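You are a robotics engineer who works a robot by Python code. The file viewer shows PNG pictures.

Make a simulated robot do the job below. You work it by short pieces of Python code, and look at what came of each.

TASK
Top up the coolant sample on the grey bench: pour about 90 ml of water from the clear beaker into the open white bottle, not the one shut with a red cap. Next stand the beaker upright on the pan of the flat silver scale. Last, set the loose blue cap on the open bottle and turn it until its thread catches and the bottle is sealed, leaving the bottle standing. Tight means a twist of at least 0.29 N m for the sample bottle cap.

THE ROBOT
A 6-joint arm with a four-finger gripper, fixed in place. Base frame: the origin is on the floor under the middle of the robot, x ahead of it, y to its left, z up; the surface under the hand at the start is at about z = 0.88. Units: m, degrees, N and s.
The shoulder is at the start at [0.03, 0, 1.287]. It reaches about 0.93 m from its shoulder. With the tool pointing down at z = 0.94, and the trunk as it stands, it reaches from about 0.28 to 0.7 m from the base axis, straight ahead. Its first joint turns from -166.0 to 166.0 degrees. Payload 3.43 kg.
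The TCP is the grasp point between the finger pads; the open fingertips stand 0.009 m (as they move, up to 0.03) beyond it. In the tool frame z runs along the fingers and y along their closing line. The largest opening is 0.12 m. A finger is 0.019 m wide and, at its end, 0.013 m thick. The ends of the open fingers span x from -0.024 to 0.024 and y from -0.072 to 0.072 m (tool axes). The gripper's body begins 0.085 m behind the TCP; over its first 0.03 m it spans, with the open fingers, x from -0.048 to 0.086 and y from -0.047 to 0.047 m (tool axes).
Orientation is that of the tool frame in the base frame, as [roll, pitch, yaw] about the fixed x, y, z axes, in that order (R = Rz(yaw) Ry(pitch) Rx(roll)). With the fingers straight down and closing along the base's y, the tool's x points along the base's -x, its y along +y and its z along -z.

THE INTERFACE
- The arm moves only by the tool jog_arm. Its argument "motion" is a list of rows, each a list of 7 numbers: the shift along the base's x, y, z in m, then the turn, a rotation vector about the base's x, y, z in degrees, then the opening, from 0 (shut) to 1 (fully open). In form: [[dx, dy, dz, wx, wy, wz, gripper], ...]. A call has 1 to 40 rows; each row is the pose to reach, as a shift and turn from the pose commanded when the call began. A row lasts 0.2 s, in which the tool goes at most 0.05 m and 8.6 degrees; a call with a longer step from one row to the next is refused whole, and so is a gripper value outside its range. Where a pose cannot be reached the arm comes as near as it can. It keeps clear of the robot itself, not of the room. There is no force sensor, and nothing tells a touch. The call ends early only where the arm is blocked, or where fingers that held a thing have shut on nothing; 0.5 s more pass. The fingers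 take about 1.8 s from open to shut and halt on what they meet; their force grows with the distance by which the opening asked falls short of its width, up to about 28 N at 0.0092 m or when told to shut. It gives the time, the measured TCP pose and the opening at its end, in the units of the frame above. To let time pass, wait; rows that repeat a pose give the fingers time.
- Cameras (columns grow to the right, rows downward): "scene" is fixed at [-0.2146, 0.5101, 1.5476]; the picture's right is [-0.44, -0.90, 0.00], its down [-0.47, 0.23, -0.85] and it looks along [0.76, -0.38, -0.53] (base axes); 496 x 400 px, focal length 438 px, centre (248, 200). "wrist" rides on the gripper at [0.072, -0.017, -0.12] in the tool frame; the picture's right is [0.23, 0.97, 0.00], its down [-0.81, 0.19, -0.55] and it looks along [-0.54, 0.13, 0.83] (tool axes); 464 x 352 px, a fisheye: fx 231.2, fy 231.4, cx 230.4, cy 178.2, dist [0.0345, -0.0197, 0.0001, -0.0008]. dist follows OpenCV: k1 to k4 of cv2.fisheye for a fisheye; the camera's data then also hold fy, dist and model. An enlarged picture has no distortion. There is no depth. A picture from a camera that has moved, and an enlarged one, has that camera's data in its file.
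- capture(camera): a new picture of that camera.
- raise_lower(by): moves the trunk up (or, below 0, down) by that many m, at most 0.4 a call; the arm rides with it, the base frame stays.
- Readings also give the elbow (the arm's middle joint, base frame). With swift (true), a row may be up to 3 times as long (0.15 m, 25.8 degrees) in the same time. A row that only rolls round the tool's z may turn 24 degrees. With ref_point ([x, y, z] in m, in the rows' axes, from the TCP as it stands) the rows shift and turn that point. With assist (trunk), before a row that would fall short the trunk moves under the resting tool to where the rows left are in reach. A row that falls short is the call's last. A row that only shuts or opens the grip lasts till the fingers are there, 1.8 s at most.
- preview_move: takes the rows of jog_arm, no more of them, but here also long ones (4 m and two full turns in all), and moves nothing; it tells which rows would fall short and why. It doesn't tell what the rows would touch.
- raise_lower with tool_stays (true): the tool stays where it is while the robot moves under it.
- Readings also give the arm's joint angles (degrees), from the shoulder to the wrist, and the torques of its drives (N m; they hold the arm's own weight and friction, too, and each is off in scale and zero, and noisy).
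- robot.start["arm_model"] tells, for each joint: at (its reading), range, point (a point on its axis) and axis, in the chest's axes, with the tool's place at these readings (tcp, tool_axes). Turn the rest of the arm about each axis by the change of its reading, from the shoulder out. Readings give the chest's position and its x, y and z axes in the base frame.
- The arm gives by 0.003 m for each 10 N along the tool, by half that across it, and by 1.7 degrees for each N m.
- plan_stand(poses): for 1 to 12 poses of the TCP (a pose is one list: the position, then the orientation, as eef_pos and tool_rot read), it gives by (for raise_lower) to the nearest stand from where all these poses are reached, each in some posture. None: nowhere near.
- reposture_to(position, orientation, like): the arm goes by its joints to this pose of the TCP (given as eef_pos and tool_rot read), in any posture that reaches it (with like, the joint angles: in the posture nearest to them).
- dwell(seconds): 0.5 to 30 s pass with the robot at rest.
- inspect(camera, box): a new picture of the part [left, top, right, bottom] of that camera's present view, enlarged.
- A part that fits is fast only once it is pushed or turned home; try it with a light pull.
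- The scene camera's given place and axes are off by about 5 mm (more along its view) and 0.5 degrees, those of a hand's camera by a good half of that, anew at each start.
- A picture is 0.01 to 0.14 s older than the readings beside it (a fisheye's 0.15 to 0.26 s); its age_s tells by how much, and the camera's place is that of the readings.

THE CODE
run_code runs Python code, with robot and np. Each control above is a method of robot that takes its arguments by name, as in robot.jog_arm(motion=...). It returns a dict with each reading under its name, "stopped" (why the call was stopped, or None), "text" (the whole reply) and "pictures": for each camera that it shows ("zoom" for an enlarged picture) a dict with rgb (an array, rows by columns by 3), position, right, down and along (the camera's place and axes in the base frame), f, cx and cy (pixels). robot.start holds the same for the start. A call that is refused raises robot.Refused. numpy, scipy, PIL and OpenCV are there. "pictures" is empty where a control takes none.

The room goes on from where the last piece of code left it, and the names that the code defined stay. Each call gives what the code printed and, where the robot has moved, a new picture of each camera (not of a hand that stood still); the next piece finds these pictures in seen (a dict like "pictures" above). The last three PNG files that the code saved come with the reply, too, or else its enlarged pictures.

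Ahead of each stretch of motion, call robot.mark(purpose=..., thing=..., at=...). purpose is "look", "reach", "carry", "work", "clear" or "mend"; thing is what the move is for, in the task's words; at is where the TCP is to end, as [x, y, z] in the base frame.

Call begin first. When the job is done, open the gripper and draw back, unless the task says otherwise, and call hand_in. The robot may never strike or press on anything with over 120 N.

Request:
begin()

```text
The code runs in /workdir/runs/start0.
time_s: 0.0
eef_pos: [0.478, 0.0617, 1.3489]
tool_rot: [-179.9, 0.1, 180.0]
grip_width: 0.1198
joint angles: [-7.9, 14.7, 0.0, 85.7, 0.0, 79.6, 7.9]
joint torques: [-0.22, -16.85, 0.72, -8.79, 0.04, 0.15, -0.03]
elbow: [0.1518, 0.0171, 1.6212]
trunk travel left (down, up): [-0.198, 0.242]
chest position: [-0.0012, -0.0013, 1.2879]
chest axes: [[1.0, 0.0, 0.0], [0.0, 1.0, 0.0], [0.0, 0.0, 1.0]]
at 0 s; pictures: scene, wrist
```

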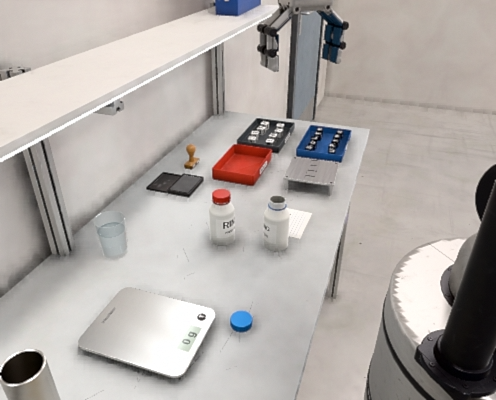

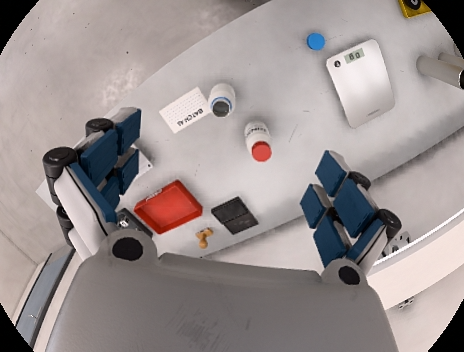

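```python
import json
s=robot.start
for k,v in s.items():
    if k not in('pictures',): print(k, v)
for c,p in s['pictures'].items():
    print(c,{k:v for k,v in p.items() if k!='rgb'})
from PIL import Image
def save(p,name,scale=1):
    im=Image.fromarray(p['rgb'] if isinstance(p,dict) else p)
    if scale!=1: im=im.resize((int(im.width*scale),int(im.height*scale)),Image.LANCZOS)
    im.save(name)
Z={}
r=robot.inspect(camera='scene',box=[70,195,155,270]); Z['beaker']=r['pictures']['zoom']; print(r['text']); print({k:v for k,v in Z['beaker'].items() if k!='rgb'},Z['beaker']['rgb'].shape)
r=robot.inspect(camera='scene',box=[235,185,320,260]); Z['bottle']=r['pictures']['zoom']
r=robot.inspect(camera='scene',box=[165,290,265,370]); Z['cap']=r['pictures']['zoom']
```

```text
stopped None
text time_s: 0.0
eef_pos: [0.478, 0.0617, 1.3489]
tool_rot: [-179.9, 0.1, 180.0]
grip_width: 0.1198
joint angles: [-7.9, 14.7, 0.0, 85.7, 0.0, 79.6, 7.9]
joint torques: [-0.22, -16.85, 0.72, -8.79, 0.04, 0.15, -0.03]
elbow: [0.1518, 0.0171, 1.6212]
trunk travel left (down, up): [-0.198, 0.242]
chest position: [-0.0012, -0.0013, 1.2879]
chest axes: [[1.0, 0.0, 0.0], [0.0, 1.0, 0.0], [0.0, 0.0, 1.0]]
time_s 0.0
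eef_pos [0.478, 0.0617, 1.3489]
tool_rot [-179.9, 0.1, 180.0]
grip_width 0.1198
joint angles [-7.9, 14.7, 0.0, 85.7, 0.0, 79.6, 7.9]
joint torques [-0.22, -16.85, 0.72, -8.79, 0.04, 0.15, -0.03]
elbow [0.1518, 0.0171, 1.6212]
trunk travel left (down, up) [-0.198, 0.242]
chest position [-0.0012, -0.0013, 1.2879]
chest axes [[1.0, 0.0, 0.0], [0.0, 1.0, 0.0], [0.0, 0.0, 1.0]]
arm_model {'at': [-7.87, 14.7, 0.0, 85.73, 0.0, 79.58, 7.87], 'range': [[-164.0, 164.0], [-84.0, 118.0], [0.0, 0.0], [2.0, 147.0], [-164.0, 164.0], [-115.0, 115.0], [-172.0, 172.0]], 'point': [[0.03, 0.0, -0.1638], [0.03, 0.0, 0.0], [0.0567, 0.0037, 0.1026], [0.1543, 0.0172, 0.3326], [0.2627, 0.0322, 0.3501], [0.479, 0.0621, 0.31], [0.479, 0.0621, 0.24]], 'axis': [[0.0, 0.0, -1.0], [-0.137, 0.9906, 0.0], [0.0, 0.0, 0.0], [-0.137, 0.9906, 0.0], [0.9742, 0.1347, -0.181], [-0.137, 0.9906, 0.0], [-0.0001, -0.0001, -1.0]], 'slides': [False, False, False, False, False, False, False], 'tcp': [0.4789, 0.0621, 0.062], 'tool_axes': [[-1.0, 0.0, 0.0001], [0.0, 1.0, -0.0001], [-0.0001, -0.0001, -1.0]]}
scene {'position': array([-0.2146,  0.5101,  1.5476]), 'right': array([-0.443 , -0.8965,  0.    ]), 'down': array([-0.4722,  0.2334, -0.85  ]), 'along': array([ 0.7621, -0.3766, -0.5267]), 'f': 438.5, 'cx': 248.0, 'cy': 200.0, 'age_s': 0.07}
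wrist {'position': array([0.4071, 0.0457, 1.4679]), 'right': array([-2.301e-01,  9.731e-01,  1.000e-04]), 'down': array([0.8111, 0.1917, 0.5526]), 'along': array([ 0.5378,  0.1272, -0.8334]), 'f': 231.2, 'cx': 230.4, 'cy': 178.2, 'fy': 231.4, 'dist': array([ 0.0345, -0.0197,  0.0001, -0.0008]), 'model': 'fisheye', 'age_s': 0.192}
5.33 times; it has an f, cx and cy of its own
{'position': array([-0.2146,  0.5101,  1.5476]), 'right': array([-0.443 , -0.8965,  0.    ]), 'down': array([-0.4722,  0.2334, -0.85  ]), 'along': array([ 0.7621, -0.3766, -0.5267]), 'f': 2338.9, 'cx': 970.7, 'cy': 26.7, 'age_s': 0.07} (400, 496, 3)
at 0 s; pictures: 002_zoom.png, 003_zoom.png, 004_zoom.png
```

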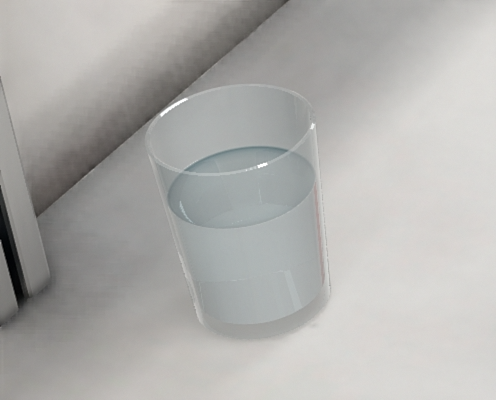

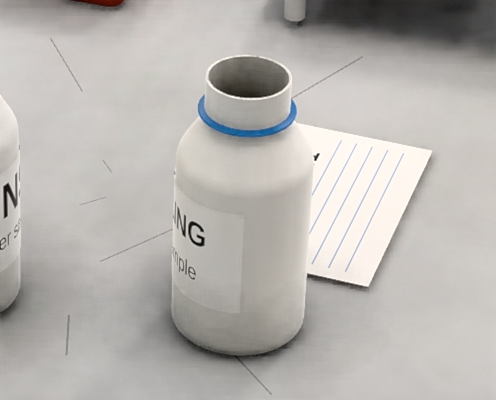

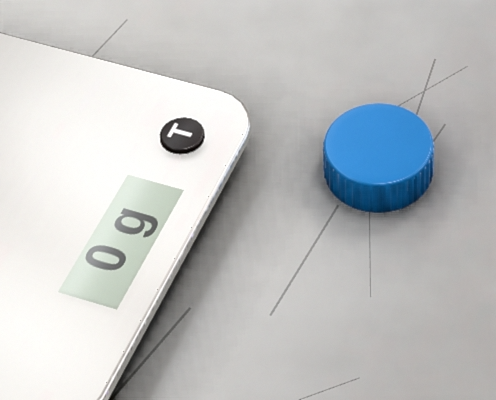

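```python
def insp(cam,box,key=None):
    r=robot.inspect(camera=cam,box=box); p=r['pictures']['zoom']
    if key: Z[key]=p
    print(key,r['text'],{k:v for k,v in p.items() if k!='rgb'},p['rgb'].shape)
    return p
insp('wrist',[185,70,265,130],'wbottle')
insp('wrist',[295,15,405,135],'wscale')
insp('scene',[65,270,235,390],'scale')
```

```text
wbottle 5.36 times; it has an f, cx and cy of its own {'position': array([0.4071, 0.0457, 1.4679]), 'right': array([-2.301e-01,  9.731e-01,  1.000e-04]), 'down': array([0.8111, 0.1917, 0.5526]), 'along': array([ 0.5378,  0.1272, -0.8334]), 'f': 1238.2, 'cx': 264.0, 'cy': 677.0, 'age_s': 0.192} (464, 464, 3)
wscale 2.19 times; it has an f, cx and cy of its own {'position': array([0.4071, 0.0457, 1.4679]), 'right': array([-2.301e-01,  9.731e-01,  1.000e-04]), 'down': array([0.8111, 0.1917, 0.5526]), 'along': array([ 0.5378,  0.1272, -0.8334]), 'f': 506.6, 'cx': -142.3, 'cy': 561.8, 'age_s': 0.192} (464, 464, 3)
scale 2.92 times; it has an f, cx and cy of its own {'position': array([-0.2146,  0.5101,  1.5476]), 'right': array([-0.443 , -0.8965,  0.    ]), 'down': array([-0.4722,  0.2334, -0.85  ]), 'along': array([ 0.7621, -0.3766, -0.5267]), 'f': 1279.5, 'cx': 533.9, 'cy': -179.3, 'age_s': 0.07} (400, 496, 3)
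at 0 s; pictures: 005_zoom.png, 006_zoom.png, 007_zoom.png
```

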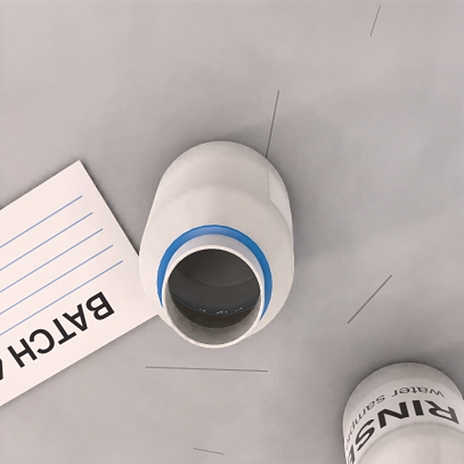

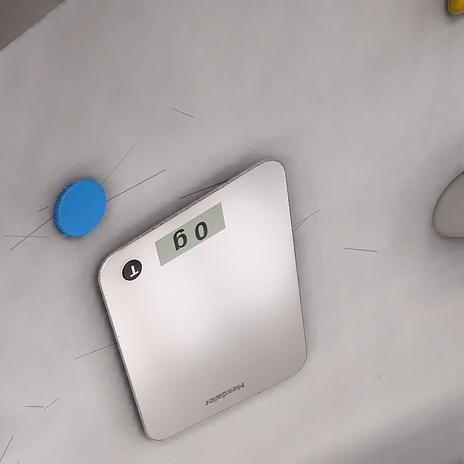

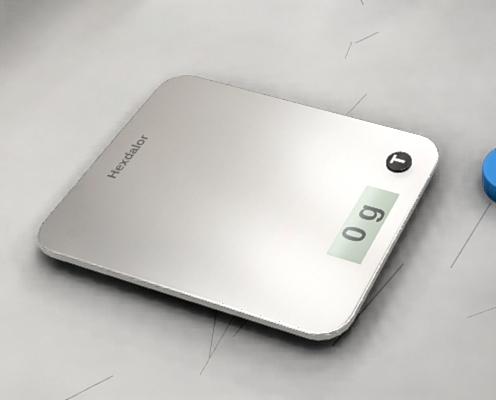

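```python
import cv2
from scipy.spatial.transform import Rotation as Rot
from scipy.optimize import least_squares
np.set_printoptions(precision=4,suppress=True,linewidth=160)
def ray(p,u,v):
    if p.get('model')=='fisheye':
        K=np.array([[p['f'],0,p['cx']],[0,p['fy'],p['cy']],[0,0,1.]])
        x,y=cv2.fisheye.undistortPoints(np.array([[[u,v]]],float),K,np.array(p['dist'],float))[0,0]
    else:
        x=(u-p['cx'])/p['f'];y=(v-p['cy'])/p['f']
    d=p['along']+x*p['right']+y*p['down']
    return np.array(p['position'],float),d/np.linalg.norm(d)
def proj(p,X):
    X=np.atleast_2d(X)-p['position']
    x=X@p['right'];y=X@p['down'];z=X@p['along']
    if p.get('model')=='fisheye':
        r=np.hypot(x,y);th=np.arctan2(r,z);k=p['dist']
        td=th*(1+k[0]*th**2+k[1]*th**4+k[2]*th**6+k[3]*th**8)
        return np.c_[p['cx']+p['f']*td*x/r,p['cy']+p['fy']*td*y/r]
    return np.c_[p['cx']+p['f']*x/z,p['cy']+p['f']*y/z]
def onz(p,u,v,z):
    o,d=ray(p,u,v);return o+d*(z-o[2])/d[2]
def tri(*obs):
    A=np.zeros((3,3));b=np.zeros(3);R=[]
    for p,u,v in obs:
        o,d=ray(p,u,v);M=np.eye(3)-np.outer(d,d);A+=M;b+=M@o;R.append((M,o))
    X=np.linalg.solve(A,b)
    return X,[round(float(np.linalg.norm(M@(X-o))),4) for M,o in R]
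S0=s['pictures']['scene'];W0=s['pictures']['wrist']
print('mouth',tri((Z['bottle'],249,77),(Z['wbottle'],213,296)))
print('cap top',tri((Z['cap'],378.5,144),(Z['wscale'],81.5,208)))
print('T',tri((Z['cap'],182,133),(Z['wscale'],132,270)))
print('paper corner',tri((Z['bottle'],368,287),(Z['wbottle'],79,160)))
print('scratch end',tri((Z['bottle'],271,394),(Z['wbottle'],279,90)))
print('scratch end',tri((Z['bottle'],100,261),(Z['wbottle'],268,371)))
print('scratch end',tri((Z['bottle'],69,315),(Z['wbottle'],348,323)))
print('scratch end',tri((Z['bottle'],67,355),(Z['wbottle'],392,275)))
print('scratch end',tri((Z['cap'],271,315),(Z['wscale'],165,170)))
print('red cap',tri((S0,221.5,194),(W0,262,152)))
for nm,(u,v) in dict(beaker=(116,250),post=(62,255),edge1=(300,398),edge2=(368,129),back1=(0,297),back2=(215,113),cup=(45,420)).items():
    print(nm,onz(S0,u,v,0.88))
save(S0,'s.png',2);save(W0,'w.png',2)
```

```text
mouth (array([0.5442, 0.058 , 1.0039]), [0.0009, 0.0009])
cap top (array([0.3452, 0.2479, 0.8863]), [0.0004, 0.0004])
T (array([0.3804, 0.3181, 0.8919]), [0.0006, 0.0006])
paper corner (array([ 0.538 , -0.01  ,  0.8696]), [0.0006, 0.0006])
scratch end (array([0.4891, 0.0717, 0.8693]), [0.0004, 0.0004])
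scratch end (array([0.6141, 0.0963, 0.8698]), [0.0007, 0.0007])
scratch end (array([0.5818, 0.1287, 0.8699]), [0.0006, 0.0006])
scratch end (array([0.5546, 0.1429, 0.8702]), [0.0006, 0.0006])
scratch end (array([0.2989, 0.3153, 0.8715]), [0.0003, 0.0003])
red cap (array([0.6193, 0.1687, 1.0075]), [0.0, 0.0])
beaker [0.6864 0.4243 0.88  ]
post [0.7244 0.5448 0.88  ]
edge1 [0.1493 0.2333 0.88  ]
edge2 [ 1.0162 -0.6219  0.88  ]
back1 [0.6337 0.6802 0.88  ]
back2 [ 1.4432 -0.1526  0.88  ]
cup [0.2969 0.619  0.88  ]
at 0 s; pictures: s.png, w.png
```

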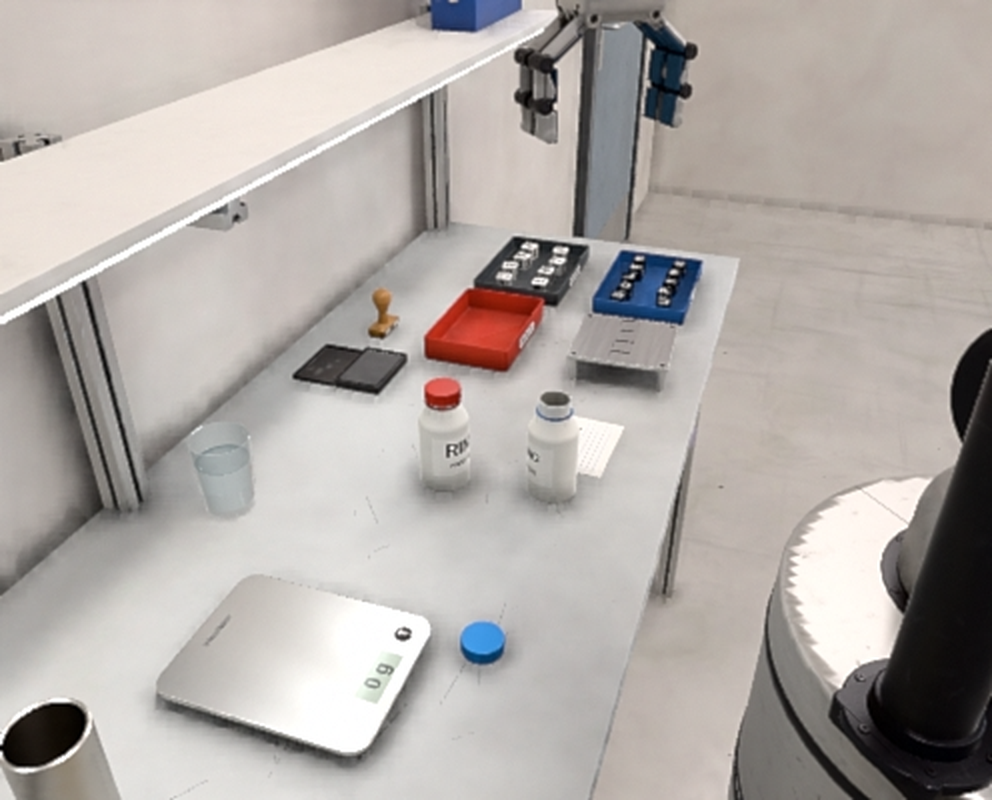

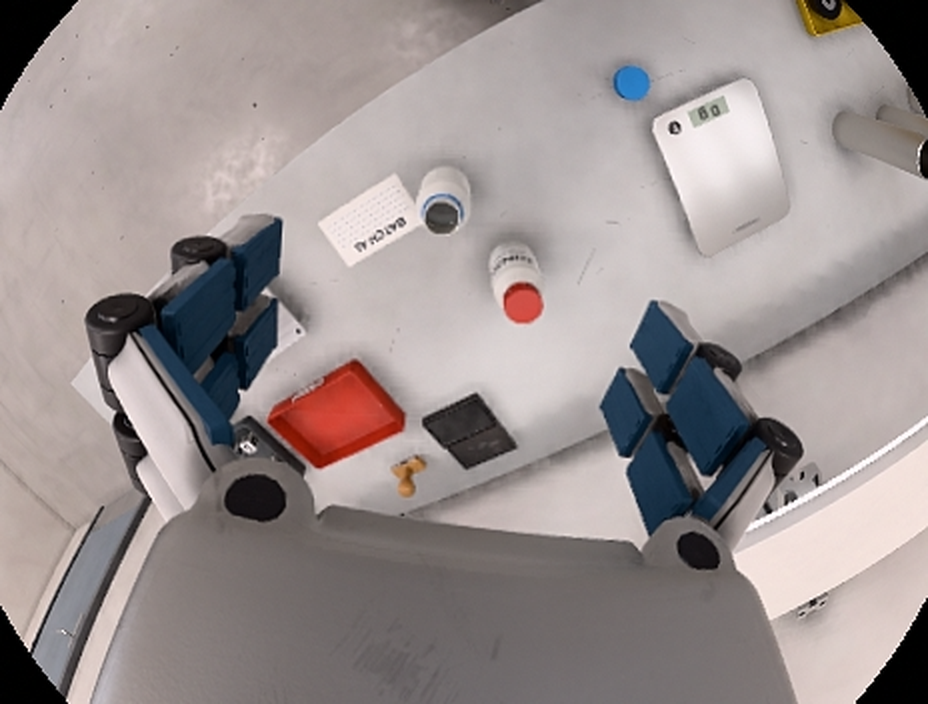

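```python
p=insp('scene',[72,202,152,266],'beaker6')
save(p,'b.png',2)
p=insp('wrist',[370,200,464,320],'wshelf')
save(p,'c.png',1.5)
p=insp('scene',[236,190,316,254],'bottle6')
save(p,'d.png',2)
```

```text
beaker6 6.20 times; it has an f, cx and cy of its own {'position': array([-0.2146,  0.5101,  1.5476]), 'right': array([-0.443 , -0.8965,  0.    ]), 'down': array([-0.4722,  0.2334, -0.85  ]), 'along': array([ 0.7621, -0.3766, -0.5267]), 'f': 2718.9, 'cx': 1091.2, 'cy': -10.8, 'age_s': 0.07} (400, 496, 3)
wshelf 0.98 times; it has an f, cx and cy of its own {'position': array([0.4071, 0.0457, 1.4679]), 'right': array([-0.2301,  0.9731,  0.0001]), 'down': array([0.8111, 0.1917, 0.5526]), 'along': array([ 0.5378,  0.1272, -0.8334]), 'f': 227.7, 'cx': -24.5, 'cy': -24.5, 'age_s': 0.192} (464, 464, 3)
bottle6 6.20 times; it has an f, cx and cy of its own {'position': array([-0.2146,  0.5101,  1.5476]), 'right': array([-0.443 , -0.8965,  0.    ]), 'down': array([-0.4722,  0.2334, -0.85  ]), 'along': array([ 0.7621, -0.3766, -0.5267]), 'f': 2718.9, 'cx': 74.4, 'cy': 63.6, 'age_s': 0.07} (400, 496, 3)
at 0 s; pictures: b.png, c.png, d.png
```

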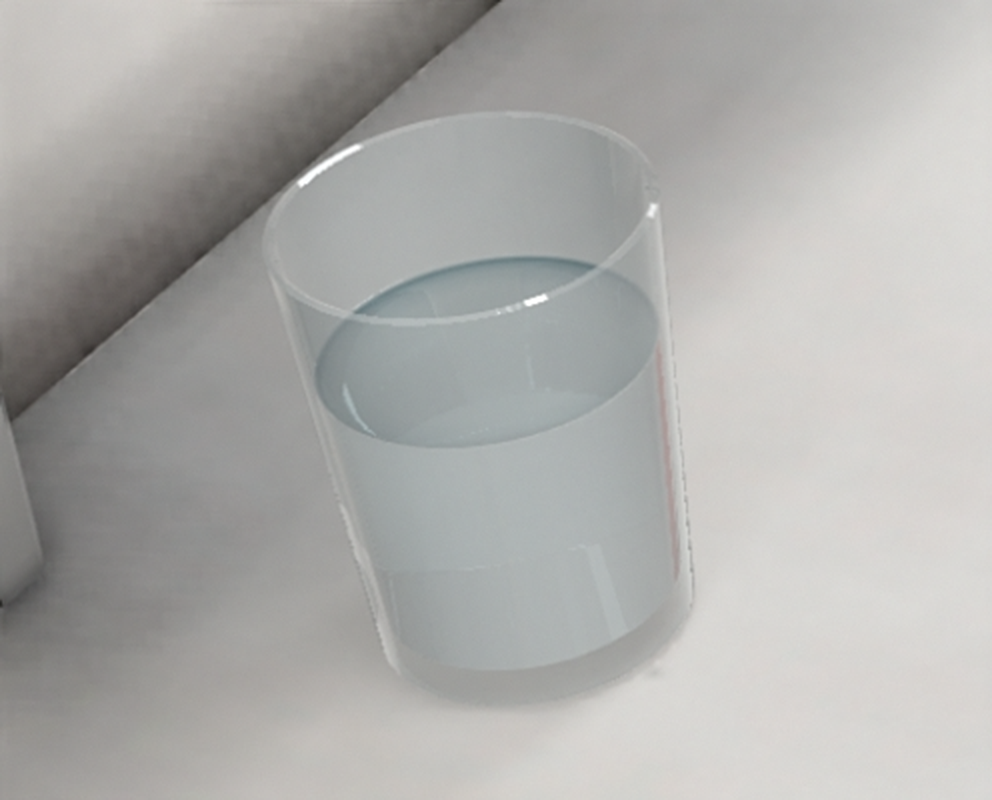

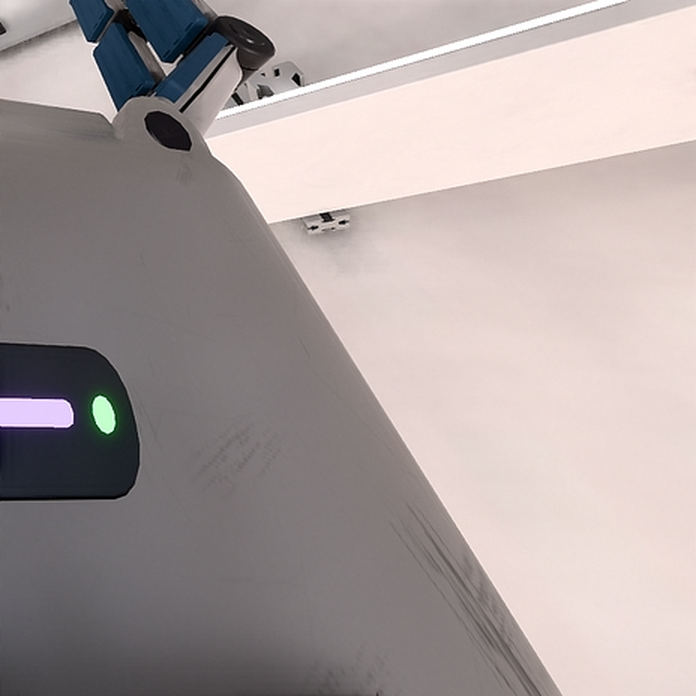

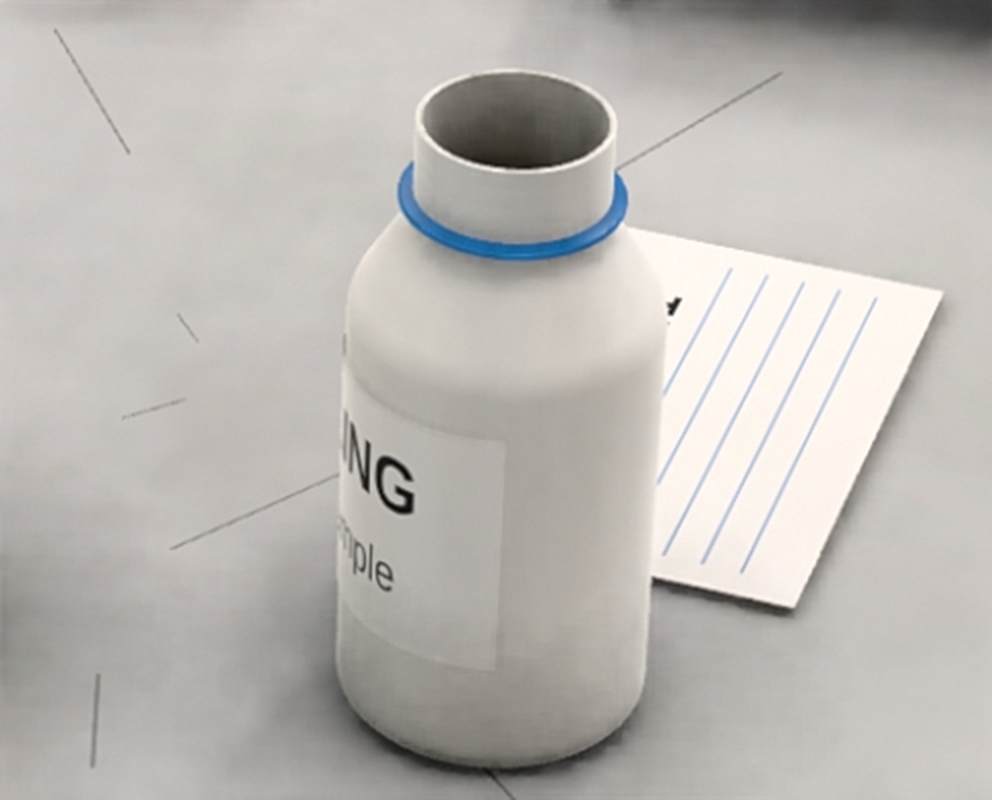

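```python
from PIL import ImageDraw
def circ_on_z(p,pts,z):
    P=np.array([onz(p,u,v,z)[:2] for u,v in pts])
    f=lambda q:np.hypot(*(P-q[:2]).T)-q[2]
    r=least_squares(f,[*P.mean(0),0.03]);return r.x,np.std(r.fun)
def circ3(c,r,n=(0,0,1),N=200):
    n=np.array(n,float);n/=np.linalg.norm(n);a=np.cross(n,[1,0.1,0.03]);a/=np.linalg.norm(a);b=np.cross(n,a)
    t=np.linspace(0,2*np.pi,N);return np.array(c)+r*(np.outer(np.cos(t),a)+np.outer(np.sin(t),b))
def overlay(p,curves,name,sc=2,cols=('red','lime','yellow','cyan','magenta','orange')):
    im=Image.fromarray(p['rgb']).resize((int(p['rgb'].shape[1]*sc),int(p['rgb'].shape[0]*sc)),Image.LANCZOS);d=ImageDraw.Draw(im)
    for i,C in enumerate(curves):
        for u,v in proj(p,C)*sc: d.point((u,v),fill=cols[i%len(cols)]); d.point((u+1,v),fill=cols[i%len(cols)])
    im.save(name)
def cdist(p,C,pts):
    U=proj(p,C);out=[]
    A=U[:-1];B=U[1:];D=B-A;L=(D**2).sum(1)+1e-12
    for q in pts:
        t=np.clip(((q-A)*D).sum(1)/L,0,1);E=q-(A+t[:,None]*D);n=np.linalg.norm(E,axis=1);i=n.argmin()
        out.append(n[i]*np.sign(D[i,0]*E[i,1]-D[i,1]*E[i,0]))
    return np.array(out)
pb=Z['beaker6']
rim=np.array([(263,243),(280,199),(330,157),(400,124),(500,110),(580,119),(640,155),(660,195),(640,245),(580,290),(500,315),(420,326),(340,318),(285,285)])/2
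wat=np.array([(316,372),(350,315),(420,276),(520,256),(600,268),(658,322),(620,385),(540,430),(440,447),(360,432)])/2
wb=np.array([(400,640),(440,663),(490,670),(560,660),(620,636),(660,605),(678,570)])/2
ob=np.array([(400,680),(450,703),(510,709),(580,697),(650,660),(690,615)])/2
ZT=0.870
def f(q):
    x,y,zr,rr,zw,rw,zb,rb,ro=q
    return np.r_[cdist(pb,circ3([x,y,zr],rr),rim),cdist(pb,circ3([x,y,zw],rw),wat),cdist(pb,circ3([x,y,zb],rb),wb),cdist(pb,circ3([x,y,ZT],ro),ob)]
r=least_squares(f,[0.70,0.42,0.97,0.04,0.94,0.036,0.88,0.03,0.032],x_scale=0.01);print(r.x,np.std(r.fun))
x,y,zr,rr,zw,rw,zb,rb,ro=r.x
print('vol',np.pi*(zw-zb)*(rw*rw+rw*rb+rb*rb)/3*1e6)
overlay(pb,[circ3([x,y,zr],rr),circ3([x,y,zw],rw),circ3([x,y,zb],rb),circ3([x,y,ZT],ro)],'b.png')
m1=np.array([(415,120),(440,86),(515,68),(590,86),(617,122),(590,155),(520,171),(445,157)])/2
m2=np.array([(162,297),(178,260),(214,245),(250,260),(265,296),(249,333),(213,348),(177,334)])
def f(q): 
    C=circ3(q[:3],q[3]);return np.r_[cdist(Z['bottle6'],C,m1),cdist(Z['wbottle'],C,m2)]
r=least_squares(f,[0.544,0.058,1.004,0.02],x_scale=0.01);print('mouth',r.x,np.std(r.fun));mo=r.x
bb=np.array([(338,675),(360,722),(420,757),(490,768),(560,758),(620,725),(645,680)])/2
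print('bottle base',circ_on_z(Z['bottle6'],bb,ZT+0.002))
overlay(Z['wbottle'],[circ3(mo[:3],mo[3]),circ3([*mo[:2],ZT],0.032),circ3([*mo[:2],ZT+0.09],0.032)],'c.png')
overlay(Z['bottle6'],[circ3(mo[:3],mo[3]),circ3([*mo[:2],ZT],0.032),circ3([*mo[:2],ZT+0.09],0.032)],'d.png')
# shelf's LED edge: two planes
def plane(p,a,b):
    o,d1=ray(p,*a);_,d2=ray(p,*b);n=np.cross(d1,d2);n/=np.linalg.norm(n);return n,n@o
n1,c1=plane(S0,(0,160.5),(260,20));n2,c2=plane(Z['wshelf'],(220/1.5,114/1.5),(615/1.5,0))
dl=np.cross(n1,n2);dl/=np.linalg.norm(dl);print(dl)
for yy in (0,0.2,0.4,0.6): print(np.linalg.solve(np.array([n1,n2,[0,1,0]]),[c1,c2,yy]))
for nm,a,b in [('c1',(185,75),(152,438)),('c2',(38,243),(305,370)),('c3',(335,335),(280,162)),('c4',(437,143),(100,262))]:
    print(nm,tri((Z['scale'],*a),(Z['wscale'],*b)),onz(Z['scale'],*a,0.889))
print('lcd',tri((Z['scale'],327,252),(Z['wscale'],225,232)),tri((Z['scale'],360,263),(Z['wscale'],221,202)),tri((Z['scale'],367,186),(Z['wscale'],162,266)))
```

```text
[0.6964 0.4248 0.9651 0.0364 0.9341 0.0316 0.878  0.0284 0.0305] 1.0764661164595912
vol 158.7339745541026
mouth [0.5449 0.0583 1.0038 0.0192] 2.042911811194206
bottle base (array([0.5441, 0.0581, 0.0311]), np.float64(0.0003749359171049285))
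[-0.6052  0.7934 -0.0655]
[0.8822 0.     1.3155]
[0.7297 0.2    1.299 ]
[0.5771 0.4    1.2825]
[0.4246 0.6    1.266 ]
c1 (array([0.5294, 0.4294, 0.892 ]), [0.0003, 0.0003]) [0.5324 0.4289 0.889 ]
c2 (array([0.4213, 0.5503, 0.8898]), [0.0019, 0.0019]) [0.4201 0.5492 0.889 ]
c3 (array([0.2723, 0.4026, 0.8899]), [0.0016, 0.0016]) [0.2717 0.4013 0.889 ]
c4 (array([0.3828, 0.2866, 0.8908]), [0.003, 0.003]) [0.387  0.2879 0.889 ]
lcd (array([0.3307, 0.3872, 0.8911]), [0.0008, 0.0008]) (array([0.3119, 0.3704, 0.8914]), [0.0007, 0.0007]) (array([0.3702, 0.3452, 0.8907]), [0.0001, 0.0001])
at 0 s; pictures: b.png, c.png, d.png
```

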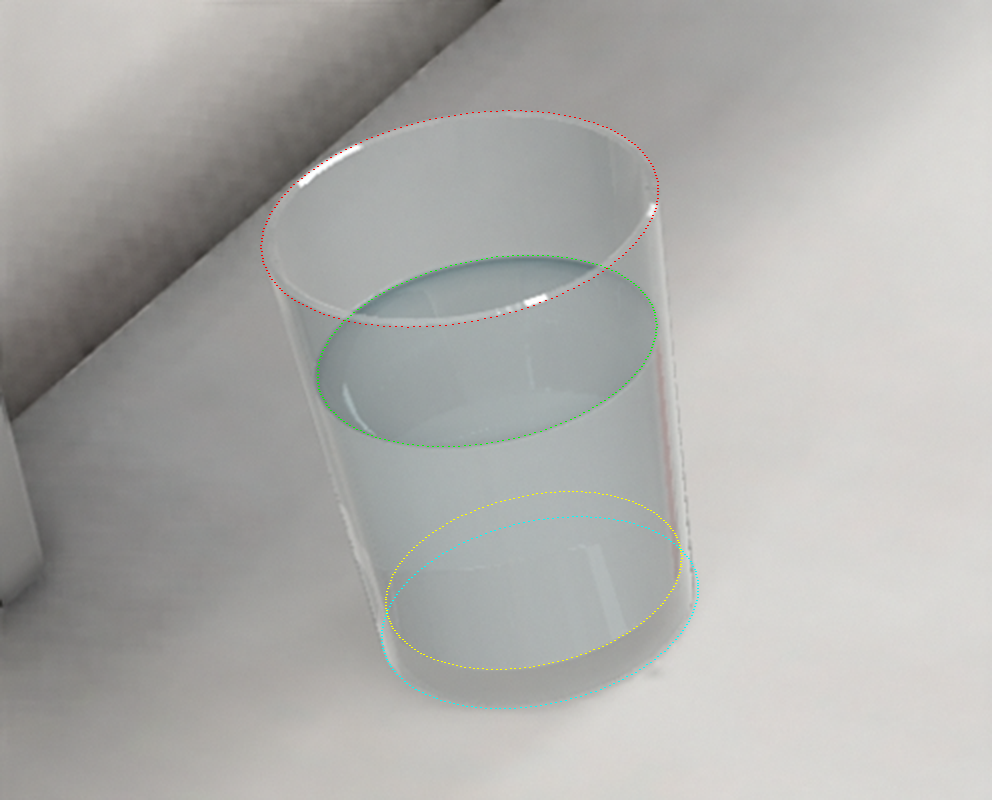

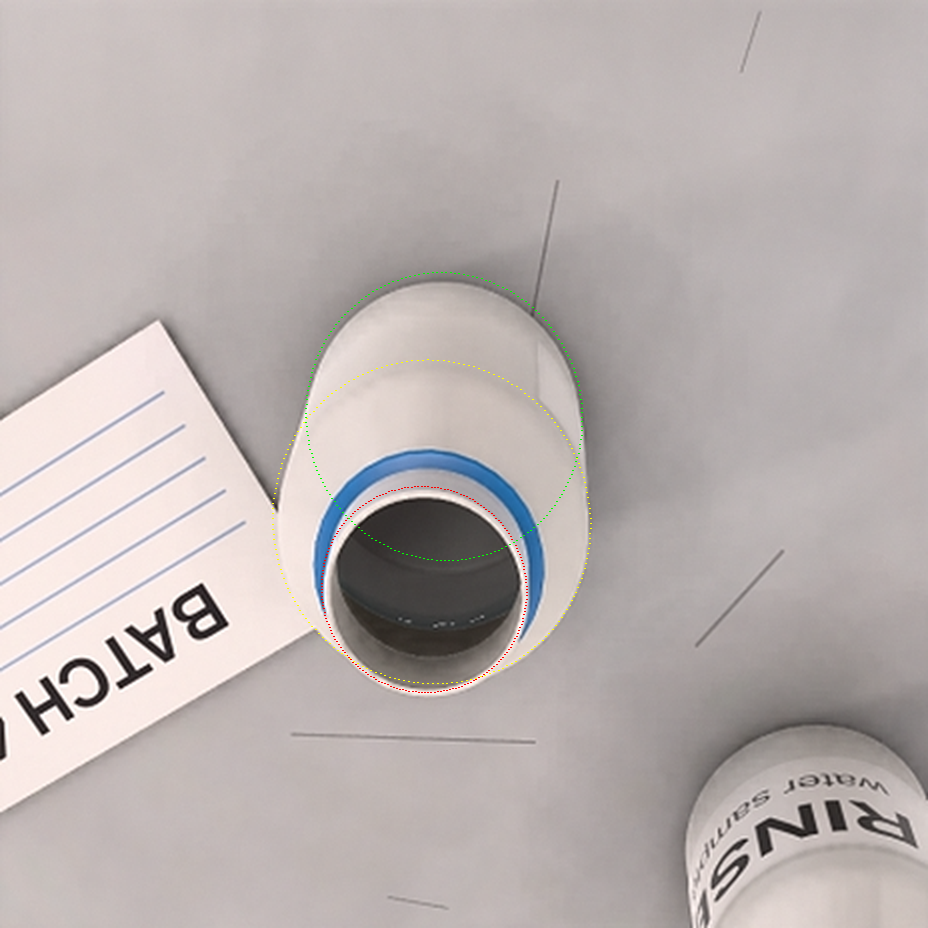

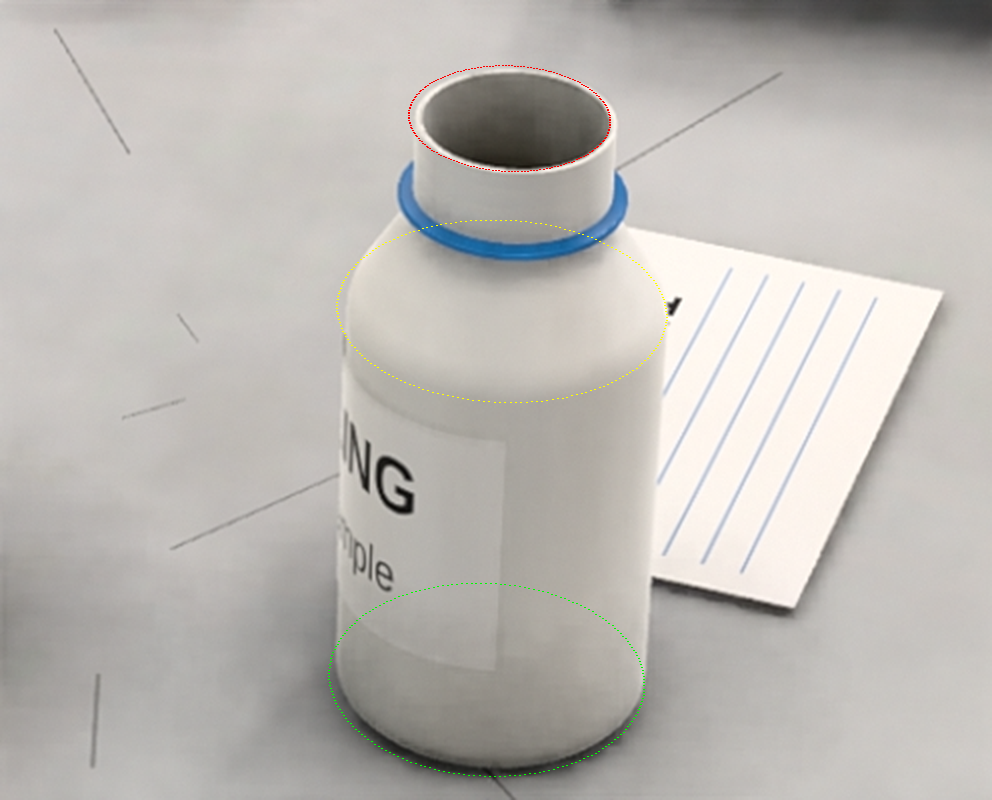

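```python
AM=s['arm_model'];Q0=np.array(AM['at']);PT=np.array(AM['point']);AX=np.array(AM['axis']);RNG=np.array(AM['range'])
def fk(q,chest=(0,0,1.287),pts=False):
    R=np.eye(3);t=np.zeros(3);P=[]
    for i in range(7):
        P.append(R@PT[i]+t+chest)
        if i==2: continue
        Ri=Rot.from_rotvec(AX[i]/np.linalg.norm(AX[i])*np.radians(q[i]-Q0[i])).as_matrix()
        t=R@(PT[i]-Ri@PT[i])+t;R=R@Ri
    p=R@np.array(AM['tcp'])+t+chest;Rt=R@np.array(AM['tool_axes']).T
    return (p,Rt,np.array(P)) if pts else (p,Rt)
IDX=[0,1,3,4,5,6]
def ik(p,R,q0,chest=(0,0,1.287)):
    def f(x):
        q=np.zeros(7);q[IDX]=x;pp,RR=fk(q,chest)
        return np.r_[(pp-p)*5,Rot.from_matrix(RR@R.T).as_rotvec()]
    r=least_squares(f,np.array(q0,float)[IDX],method='lm');q=np.zeros(7);q[IDX]=r.x
    return q,np.abs(r.fun).max()
def RZ(a):return Rot.from_euler('z',a,degrees=True).as_matrix()
def RY(a):return Rot.from_euler('y',a,degrees=True).as_matrix()
RD=np.diag([-1.,1,-1])
def ori(yaw,pitch,roll=180): return RZ(yaw)@RY(-(90-pitch))@RD@RZ(roll)
def Rof(r):return Rot.from_euler('xyz',r['tool_rot'],degrees=True).as_matrix()
def eul(R):return Rot.from_matrix(R).as_euler('xyz',degrees=True)
# pads in tool frame
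R0=Rof(s);p0=np.array(s['eef_pos'])
print('cam in tool',R0.T@(W0['position']-p0),R0.T@W0['right'],R0.T@W0['down'],R0.T@W0['along'])
def ony(u,v,y):
    o,d=ray(W0,u/2,v/2);o=R0.T@(o-p0);d=R0.T@d;return o+d*(y-o[1])/d[1]
for uv in [(652,302),(630,342),(667,393),(692,347),(620,370),(600,407),(630,455),(654,420)]: print(uv,ony(*uv,0.06))
for uv in [(282,218),(278,275),(243,310),(233,252),(277,298),(276,345),(245,390)]: print(uv,ony(*uv,-0.06))
for cz in (1.287,1.19):
  for yaw in (45,55,65):
    for g in ([-20,60,0,50,-140,50,20],[-20,60,0,50,140,50,20],[-20,60,0,50,20,-50,160]):
        q,e=ik(np.array([0.69,0.42,0.92]),ori(yaw,17),g,(0,0,cz));print(cz,yaw,q.round(0),round(e,4))
p=insp('wrist',[290,140,410,290],'finger');save(p,'b.png',2)
p=insp('scene',[245,0,360,85],'grip');save(p,'c.png',2)
```

```text
cam in tool [ 0.0707 -0.0162 -0.1191] [ 0.2301  0.9731 -0.0022] [-0.8121  0.1907 -0.5515] [-0.5363  0.1287  0.8341]
(652, 302) [0.0227 0.06   0.0103]
(630, 342) [0.0055 0.06   0.0123]
(667, 393) [ 0.0086  0.06   -0.0205]
(692, 347) [ 0.0246  0.06   -0.0203]
(620, 370) [-0.005  0.06   0.01 ]
(600, 407) [-0.023   0.06    0.0108]
(630, 455) [-0.0169  0.06   -0.0206]
(654, 420) [-0.0009  0.06   -0.0217]
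(282, 218) [ 0.0229 -0.06    0.0118]
(278, 275) [ 0.0038 -0.06    0.0113]
(243, 310) [ 0.0064 -0.06   -0.0174]
(233, 252) [ 0.0256 -0.06   -0.0236]
(277, 298) [-0.0046 -0.06    0.0113]
(276, 345) [-0.0233 -0.06    0.0114]
(245, 390) [-0.0203 -0.06   -0.0182]
1.287 45 [ -27.   89.    0.   60. -205.   44.   13.] 0.0
1.287 45 [-27.  89.   0.  60. 155.  44.  13.] 0.0
1.287 45 [-27.  89.   0.  60. -25. -44. 193.] 0.0
1.287 55 [ -23.   92.    0.   53. -225.   45.   25.] 0.0
1.287 55 [-23.  92.   0.  53. 135.  45.  25.] 0.0
1.287 55 [-23.  92.   0.  53. -45. -45. 205.] 0.0
1.287 65 [ -20.   97.    0.   40. -246.   47.   41.] 0.0
1.287 65 [-20.  97.   0.  40. 114.  47.  41.] 0.0
1.287 65 [-20.  97.   0.  40. -66. -47. 221.] 0.0
1.19 45 [ -27.   74.    0.   74. -205.   43.   14.] 0.0
1.19 45 [-27.  74.   0.  74. 155.  43.  14.] 0.0
1.19 45 [-27.  74.   0.  74. -25. -43. 194.] 0.0
1.19 55 [ -23.   76.    0.   69. -225.   45.   25.] 0.0
1.19 55 [-23.  76.   0.  69. 135.  45.  25.] 0.0
1.19 55 [-23.  76.   0.  69. -45. -45. 205.] 0.0
1.19 65 [ -20.   80.    0.   59. -245.   48.   38.] 0.0
1.19 65 [-20.  80.   0.  59. 115.  48.  38.] 0.0
1.19 65 [-20.  80.   0.  59. -65. -48. 218.] 0.0
finger 2.29 times; it has an f, cx and cy of its own {'position': array([0.4071, 0.0457, 1.4679]), 'right': array([-0.2301,  0.9731,  0.0001]), 'down': array([0.8111, 0.1917, 0.5526]), 'along': array([ 0.5378,  0.1272, -0.8334]), 'f': 530.3, 'cx': -123.1, 'cy': 109.7, 'age_s': 0.192} (464, 464, 3)
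grip 4.31 times; it has an f, cx and cy of its own {'position': array([-0.2146,  0.5101,  1.5476]), 'right': array([-0.443 , -0.8965,  0.    ]), 'down': array([-0.4722,  0.2334, -0.85  ]), 'along': array([ 0.7621, -0.3766, -0.5267]), 'f': 1891.4, 'cx': 12.9, 'cy': 862.6, 'age_s': 0.07} (400, 496, 3)
at 0 s; pictures: b.png, c.png
```

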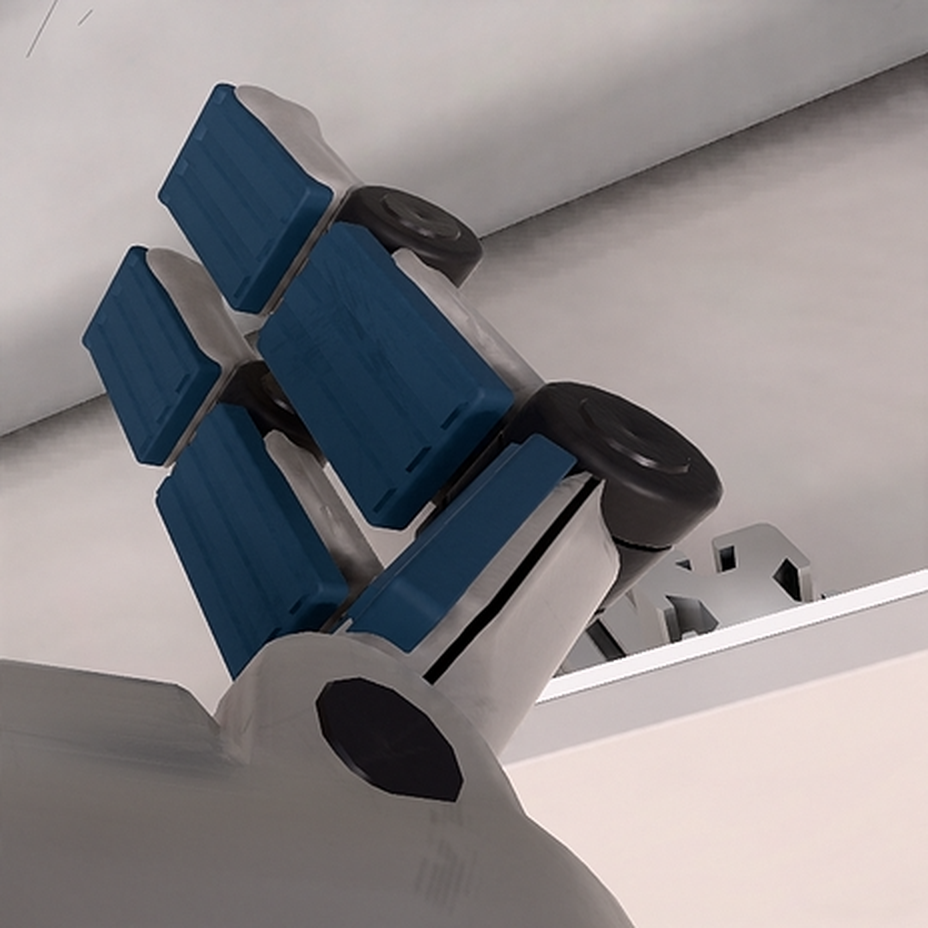

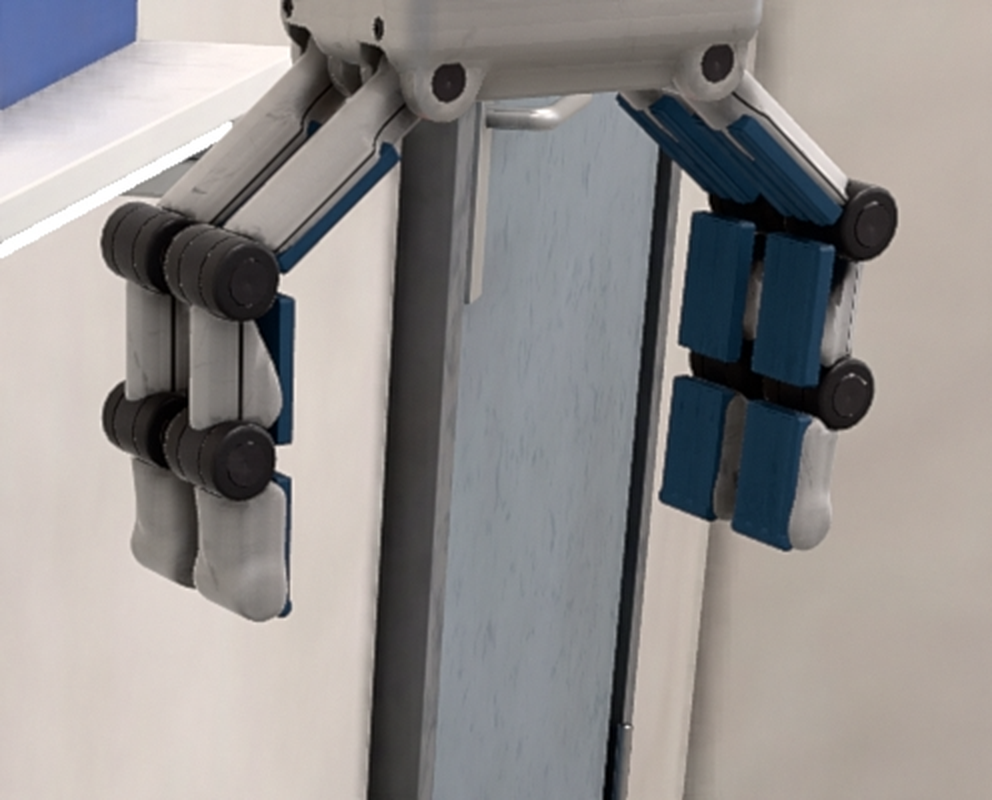

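```python
from scipy.spatial.transform import Slerp
CP=np.array([0.4789,0.0621,1.3485]);CR=RD.copy();CG=1.0;QN=Q0.copy();CH=np.array([0,0,1.2865]);LOG=[]
def rows_of(path):
    return [[*map(float,p-CP),*map(float,Rot.from_matrix(R@CR.T).as_rotvec(degrees=True)),float(g)] for p,R,g in path]
def check(path,every=1,prev=True):
    q=QN.copy();pp,RR=CP,CR
    for i,(p,R,g) in enumerate(path):
        q,e=ik(p,R,q,CH);_,_,P=fk(q,CH,True)
        if i%every==0 or i==len(path)-1: print(i,p.round(3),q.round(0),'err',round(e,4),'wrist',P[5].round(3),'step',round(np.linalg.norm(p-pp),3),round(np.degrees(Rot.from_matrix(R@RR.T).magnitude()),1))
        pp,RR=p,R
    if prev: print(robot.preview_move(motion=rows_of(path))['text'])
def go(path,quiet=False,**kw):
    global CP,CR,CG,QN,last
    r=robot.jog_arm(motion=rows_of(path),**kw);last=r
    CP,CR,CG=np.array(path[-1][0],float),np.array(path[-1][1]),path[-1][2];QN=np.array(r['joint angles'],float)
    LOG.append((CP.copy(),CR.copy(),r))
    if not quiet or r['stopped']: print(r['text'])
    print('stopped',r['stopped'],'| cmd',CP,'meas-cmd',np.array(r['eef_pos'])-CP,Rot.from_matrix(Rof(r)@CR.T).as_rotvec(degrees=True).round(2),'grip',r['grip_width'])
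    return r
def ease(n,a=0.3):
    t=np.linspace(0,1,2001);v=np.minimum(1,np.minimum(t,1-t)/a);v=np.sin(v*np.pi/2)**2;c=np.cumsum(v);c=(c-c[0])/(c[-1]-c[0])
    return np.interp(np.arange(1,n+1)/n,t,c)
def bez(P,t):
    P=[np.array(p,float) for p in P]
    while len(P)>1:P=[(1-t)*a+t*b for a,b in zip(P[:-1],P[1:])]
    return P[0]
def sl(Ra,Rb,t): return Rot.from_rotvec(Rot.from_matrix(Rb@Ra.T).as_rotvec()*t).as_matrix()@Ra
def hd(a):return np.array([np.cos(np.radians(a)),np.sin(np.radians(a)),0])
UP=np.array([0,0,1.])
BK=np.array([0.6964,0.4248,ZT]);YAW=44;PIT=18
RG=ori(YAW,PIT);grasp=BK+UP*0.047-RG[:,2]*0.012
pre=grasp-RG[:,2]*0.095+UP*0.015
print(pre,np.degrees(Rot.from_matrix(RG@CR.T).magnitude()))
path=[(bez([CP,[0.50,0.22,1.27],pre-hd(YAW)*0.07+UP*0.08,pre],t),sl(CR,RG,t),1.0) for t in ease(23,0.22)]
check(path)
```

```text
[0.6232 0.3541 0.9651] 144.71665347218118
0 [0.479 0.063 1.348] [-8. 15.  0. 86.  0. 80.  8.] err 0.0 wrist [0.479 0.062 1.596] step 0.001 0.3
1 [0.48  0.068 1.345] [-8. 15.  0. 86.  1. 79.  9.] err 0.0 wrist [0.482 0.064 1.593] step 0.006 1.7
2 [0.482 0.081 1.338] [-8. 16.  0. 85.  4. 79. 12.] err 0.0 wrist [0.487 0.066 1.586] step 0.015 4.0
3 [0.485 0.101 1.326] [-8. 18.  0. 86.  8. 78. 16.] err 0.0 wrist [0.495 0.069 1.572] step 0.023 6.3
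4 [0.49  0.123 1.308] [-9. 20.  0. 86. 13. 75. 21.] err 0.0 wrist [0.503 0.072 1.551] step 0.029 7.8
5 [0.496 0.146 1.289] [-9. 22.  0. 88. 18. 72. 25.] err 0.0 wrist [0.51  0.074 1.525] step 0.031 8.1
6 [0.503 0.167 1.267] [-9. 24.  0. 90. 24. 68. 28.] err 0.0 wrist [0.516 0.075 1.497] step 0.031 8.1
7 [0.511 0.187 1.244] [-9. 26.  0. 92. 30. 63. 30.] err 0.0 wrist [0.519 0.076 1.465] step 0.031 8.1
8 [0.518 0.206 1.22 ] [-9. 29.  0. 94. 38. 58. 30.] err 0.0 wrist [0.521 0.077 1.431] step 0.032 8.1
9 [0.527 0.224 1.195] [-9. 32.  0. 97. 46. 54. 30.] err 0.0 wrist [0.52  0.078 1.396] step 0.032 8.1
10 [0.536 0.241 1.17 ] [-9. 35.  0. 99. 55. 50. 27.] err 0.0 wrist [0.518 0.081 1.358] step 0.032 8.1
11 [0.545 0.257 1.144] [-10.  38.   0. 100.  66.  46.  23.] err 0.0 wrist [0.515 0.084 1.32 ] step 0.031 8.1
12 [0.554 0.272 1.119] [-11.  42.   0. 101.  79.  45.  18.] err 0.0 wrist [0.51  0.09  1.282] step 0.031 8.1
13 [0.563 0.286 1.094] [-12.  47.   0. 102.  91.  44.  12.] err 0.0 wrist [0.504 0.097 1.244] step 0.03 8.1
14 [0.573 0.298 1.07 ] [-13.  51.   0. 102. 104.  45.   7.] err 0.0 wrist [0.497 0.106 1.206] step 0.029 8.1
15 [0.583 0.31  1.047] [-14.  55.   0. 102. 116.  48.   4.] err 0.0 wrist [0.489 0.116 1.171] step 0.028 8.1
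16 [0.592 0.322 1.026] [-16.  60.   0. 100. 126.  50.   2.] err 0.0 wrist [0.481 0.129 1.137] step 0.026 8.1
17 [0.601 0.332 1.005] [-18.  64.   0.  99. 136.  53.   1.] err 0.0 wrist [0.473 0.145 1.105] step 0.024 8.1
18 [0.61  0.341 0.988] [-20.  68.   0.  96. 145.  56.   2.] err 0.0 wrist [0.465 0.161 1.078] step 0.022 7.8
19 [0.617 0.348 0.975] [-22.  71.   0.  94. 152.  58.   4.] err 0.0 wrist [0.459 0.176 1.058] step 0.016 6.3
20 [0.621 0.352 0.968] [-24.  73.   0.  93. 156.  59.   5.] err 0.0 wrist [0.455 0.185 1.047] step 0.009 3.9
21 [0.623 0.354 0.965] [-24.  74.   0.  92. 158.  59.   5.] err 0.0 wrist [0.454 0.19  1.042] step 0.004 1.7
22 [0.623 0.354 0.965] [-24.  74.   0.  92. 158.  59.   5.] err 0.0 wrist [0.453 0.19  1.042] step 0.001 0.2
every row is in reach
at 0 s; pictures: scene, wrist
```

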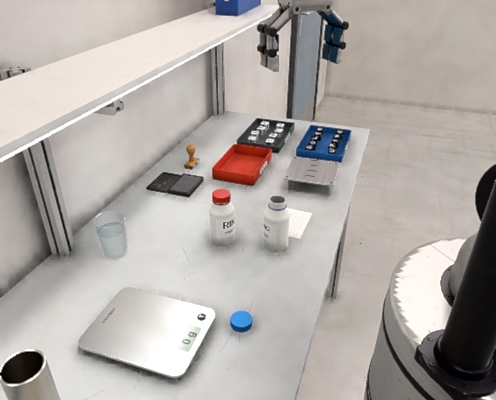

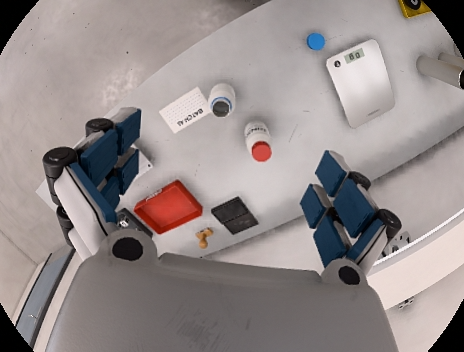

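```python
robot.mark(purpose='reach',thing='clear beaker',at=[float(v) for v in grasp])
r=go(path)
W1=robot.capture(camera='wrist')['pictures']['wrist']
print({k:v for k,v in W1.items() if k!='rgb'})
print('cam in cmd tool',CR.T@(W1['position']-CP),CR.T@W1['right'],CR.T@W1['down'],CR.T@W1['along'])
print(proj(W1,[BK,BK+UP*0.095]))
```

```text
time_s: 5.0
eef_pos: [0.6224, 0.3537, 0.9656]
tool_rot: [-179.3, -72.0, 43.2]
grip_width: 0.1198
joint angles: [-24.3, 73.9, 0.0, 92.2, 158.0, 59.0, 5.6]
joint torques: [-0.39, -25.8, 0.73, -4.96, 0.32, 2.37, -0.07]
elbow: [0.3492, 0.1439, 1.3486]
joints allow a turn about the tool's z of: [160.0, -170.0]
trunk travel left (down, up): [-0.198, 0.242]
chest position: [-0.0013, -0.0013, 1.2879]
chest axes: [[1.0, 0.0, 0.0001], [0.0, 1.0, 0.0], [-0.0001, 0.0, 1.0]]
stopped None | cmd [0.6232 0.3541 0.9651] meas-cmd [-0.0008 -0.0004  0.0005] [ 0.16  0.15 -0.13] grip 0.1198
{'position': array([0.5465, 0.3029, 1.0705]), 'right': array([ 0.7257, -0.653 ,  0.2164]), 'down': array([-0.4268, -0.674 , -0.603 ]), 'along': array([ 0.5397,  0.3453, -0.7679]), 'f': 231.2, 'cx': 230.4, 'cy': 178.2, 'fy': 231.4, 'dist': array([ 0.0345, -0.0197,  0.0001, -0.0008]), 'model': 'fisheye', 'age_s': 0.218}
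cam in cmd tool [ 0.0722 -0.0164 -0.1189] [ 0.2269  0.9738 -0.0018] [-0.813   0.1884 -0.5509] [-0.5362  0.1265  0.8346]
[[218.5792 157.1833]
 [237.2703  88.8619]]
at 5 s; pictures: scene, wrist
```

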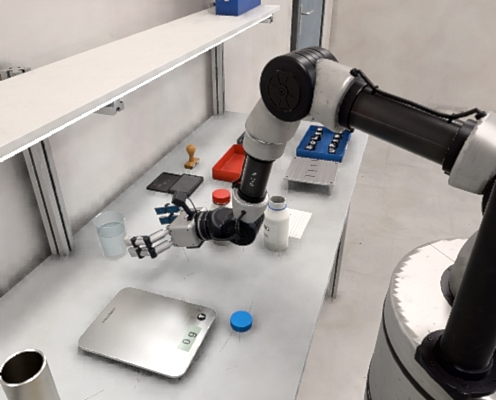

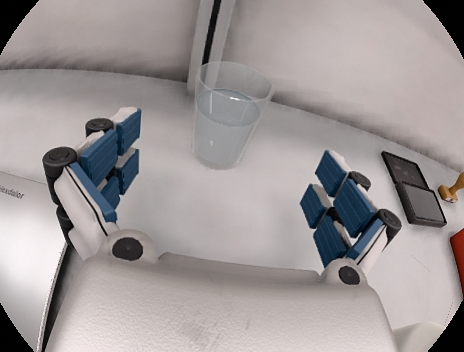

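```python
p=insp('wrist',[172,55,292,175],'wbeaker1');save(p,'b.png',2)
overlay(p,[circ3([*BK[:2],0.9651],0.0364),circ3([*BK[:2],0.9341],0.0316),circ3([*BK[:2],0.878],0.0284),circ3(BK,0.0305)],'c.png')
```

```text
wbeaker1 3.44 times; it has an f, cx and cy of its own {'position': array([0.5465, 0.3029, 1.0705]), 'right': array([ 0.7257, -0.653 ,  0.2164]), 'down': array([-0.4268, -0.674 , -0.603 ]), 'along': array([ 0.5397,  0.3453, -0.7679]), 'f': 794.2, 'cx': 225.2, 'cy': 474.8, 'age_s': 0.218} (464, 464, 3)
at 5 s; pictures: b.png, c.png
```

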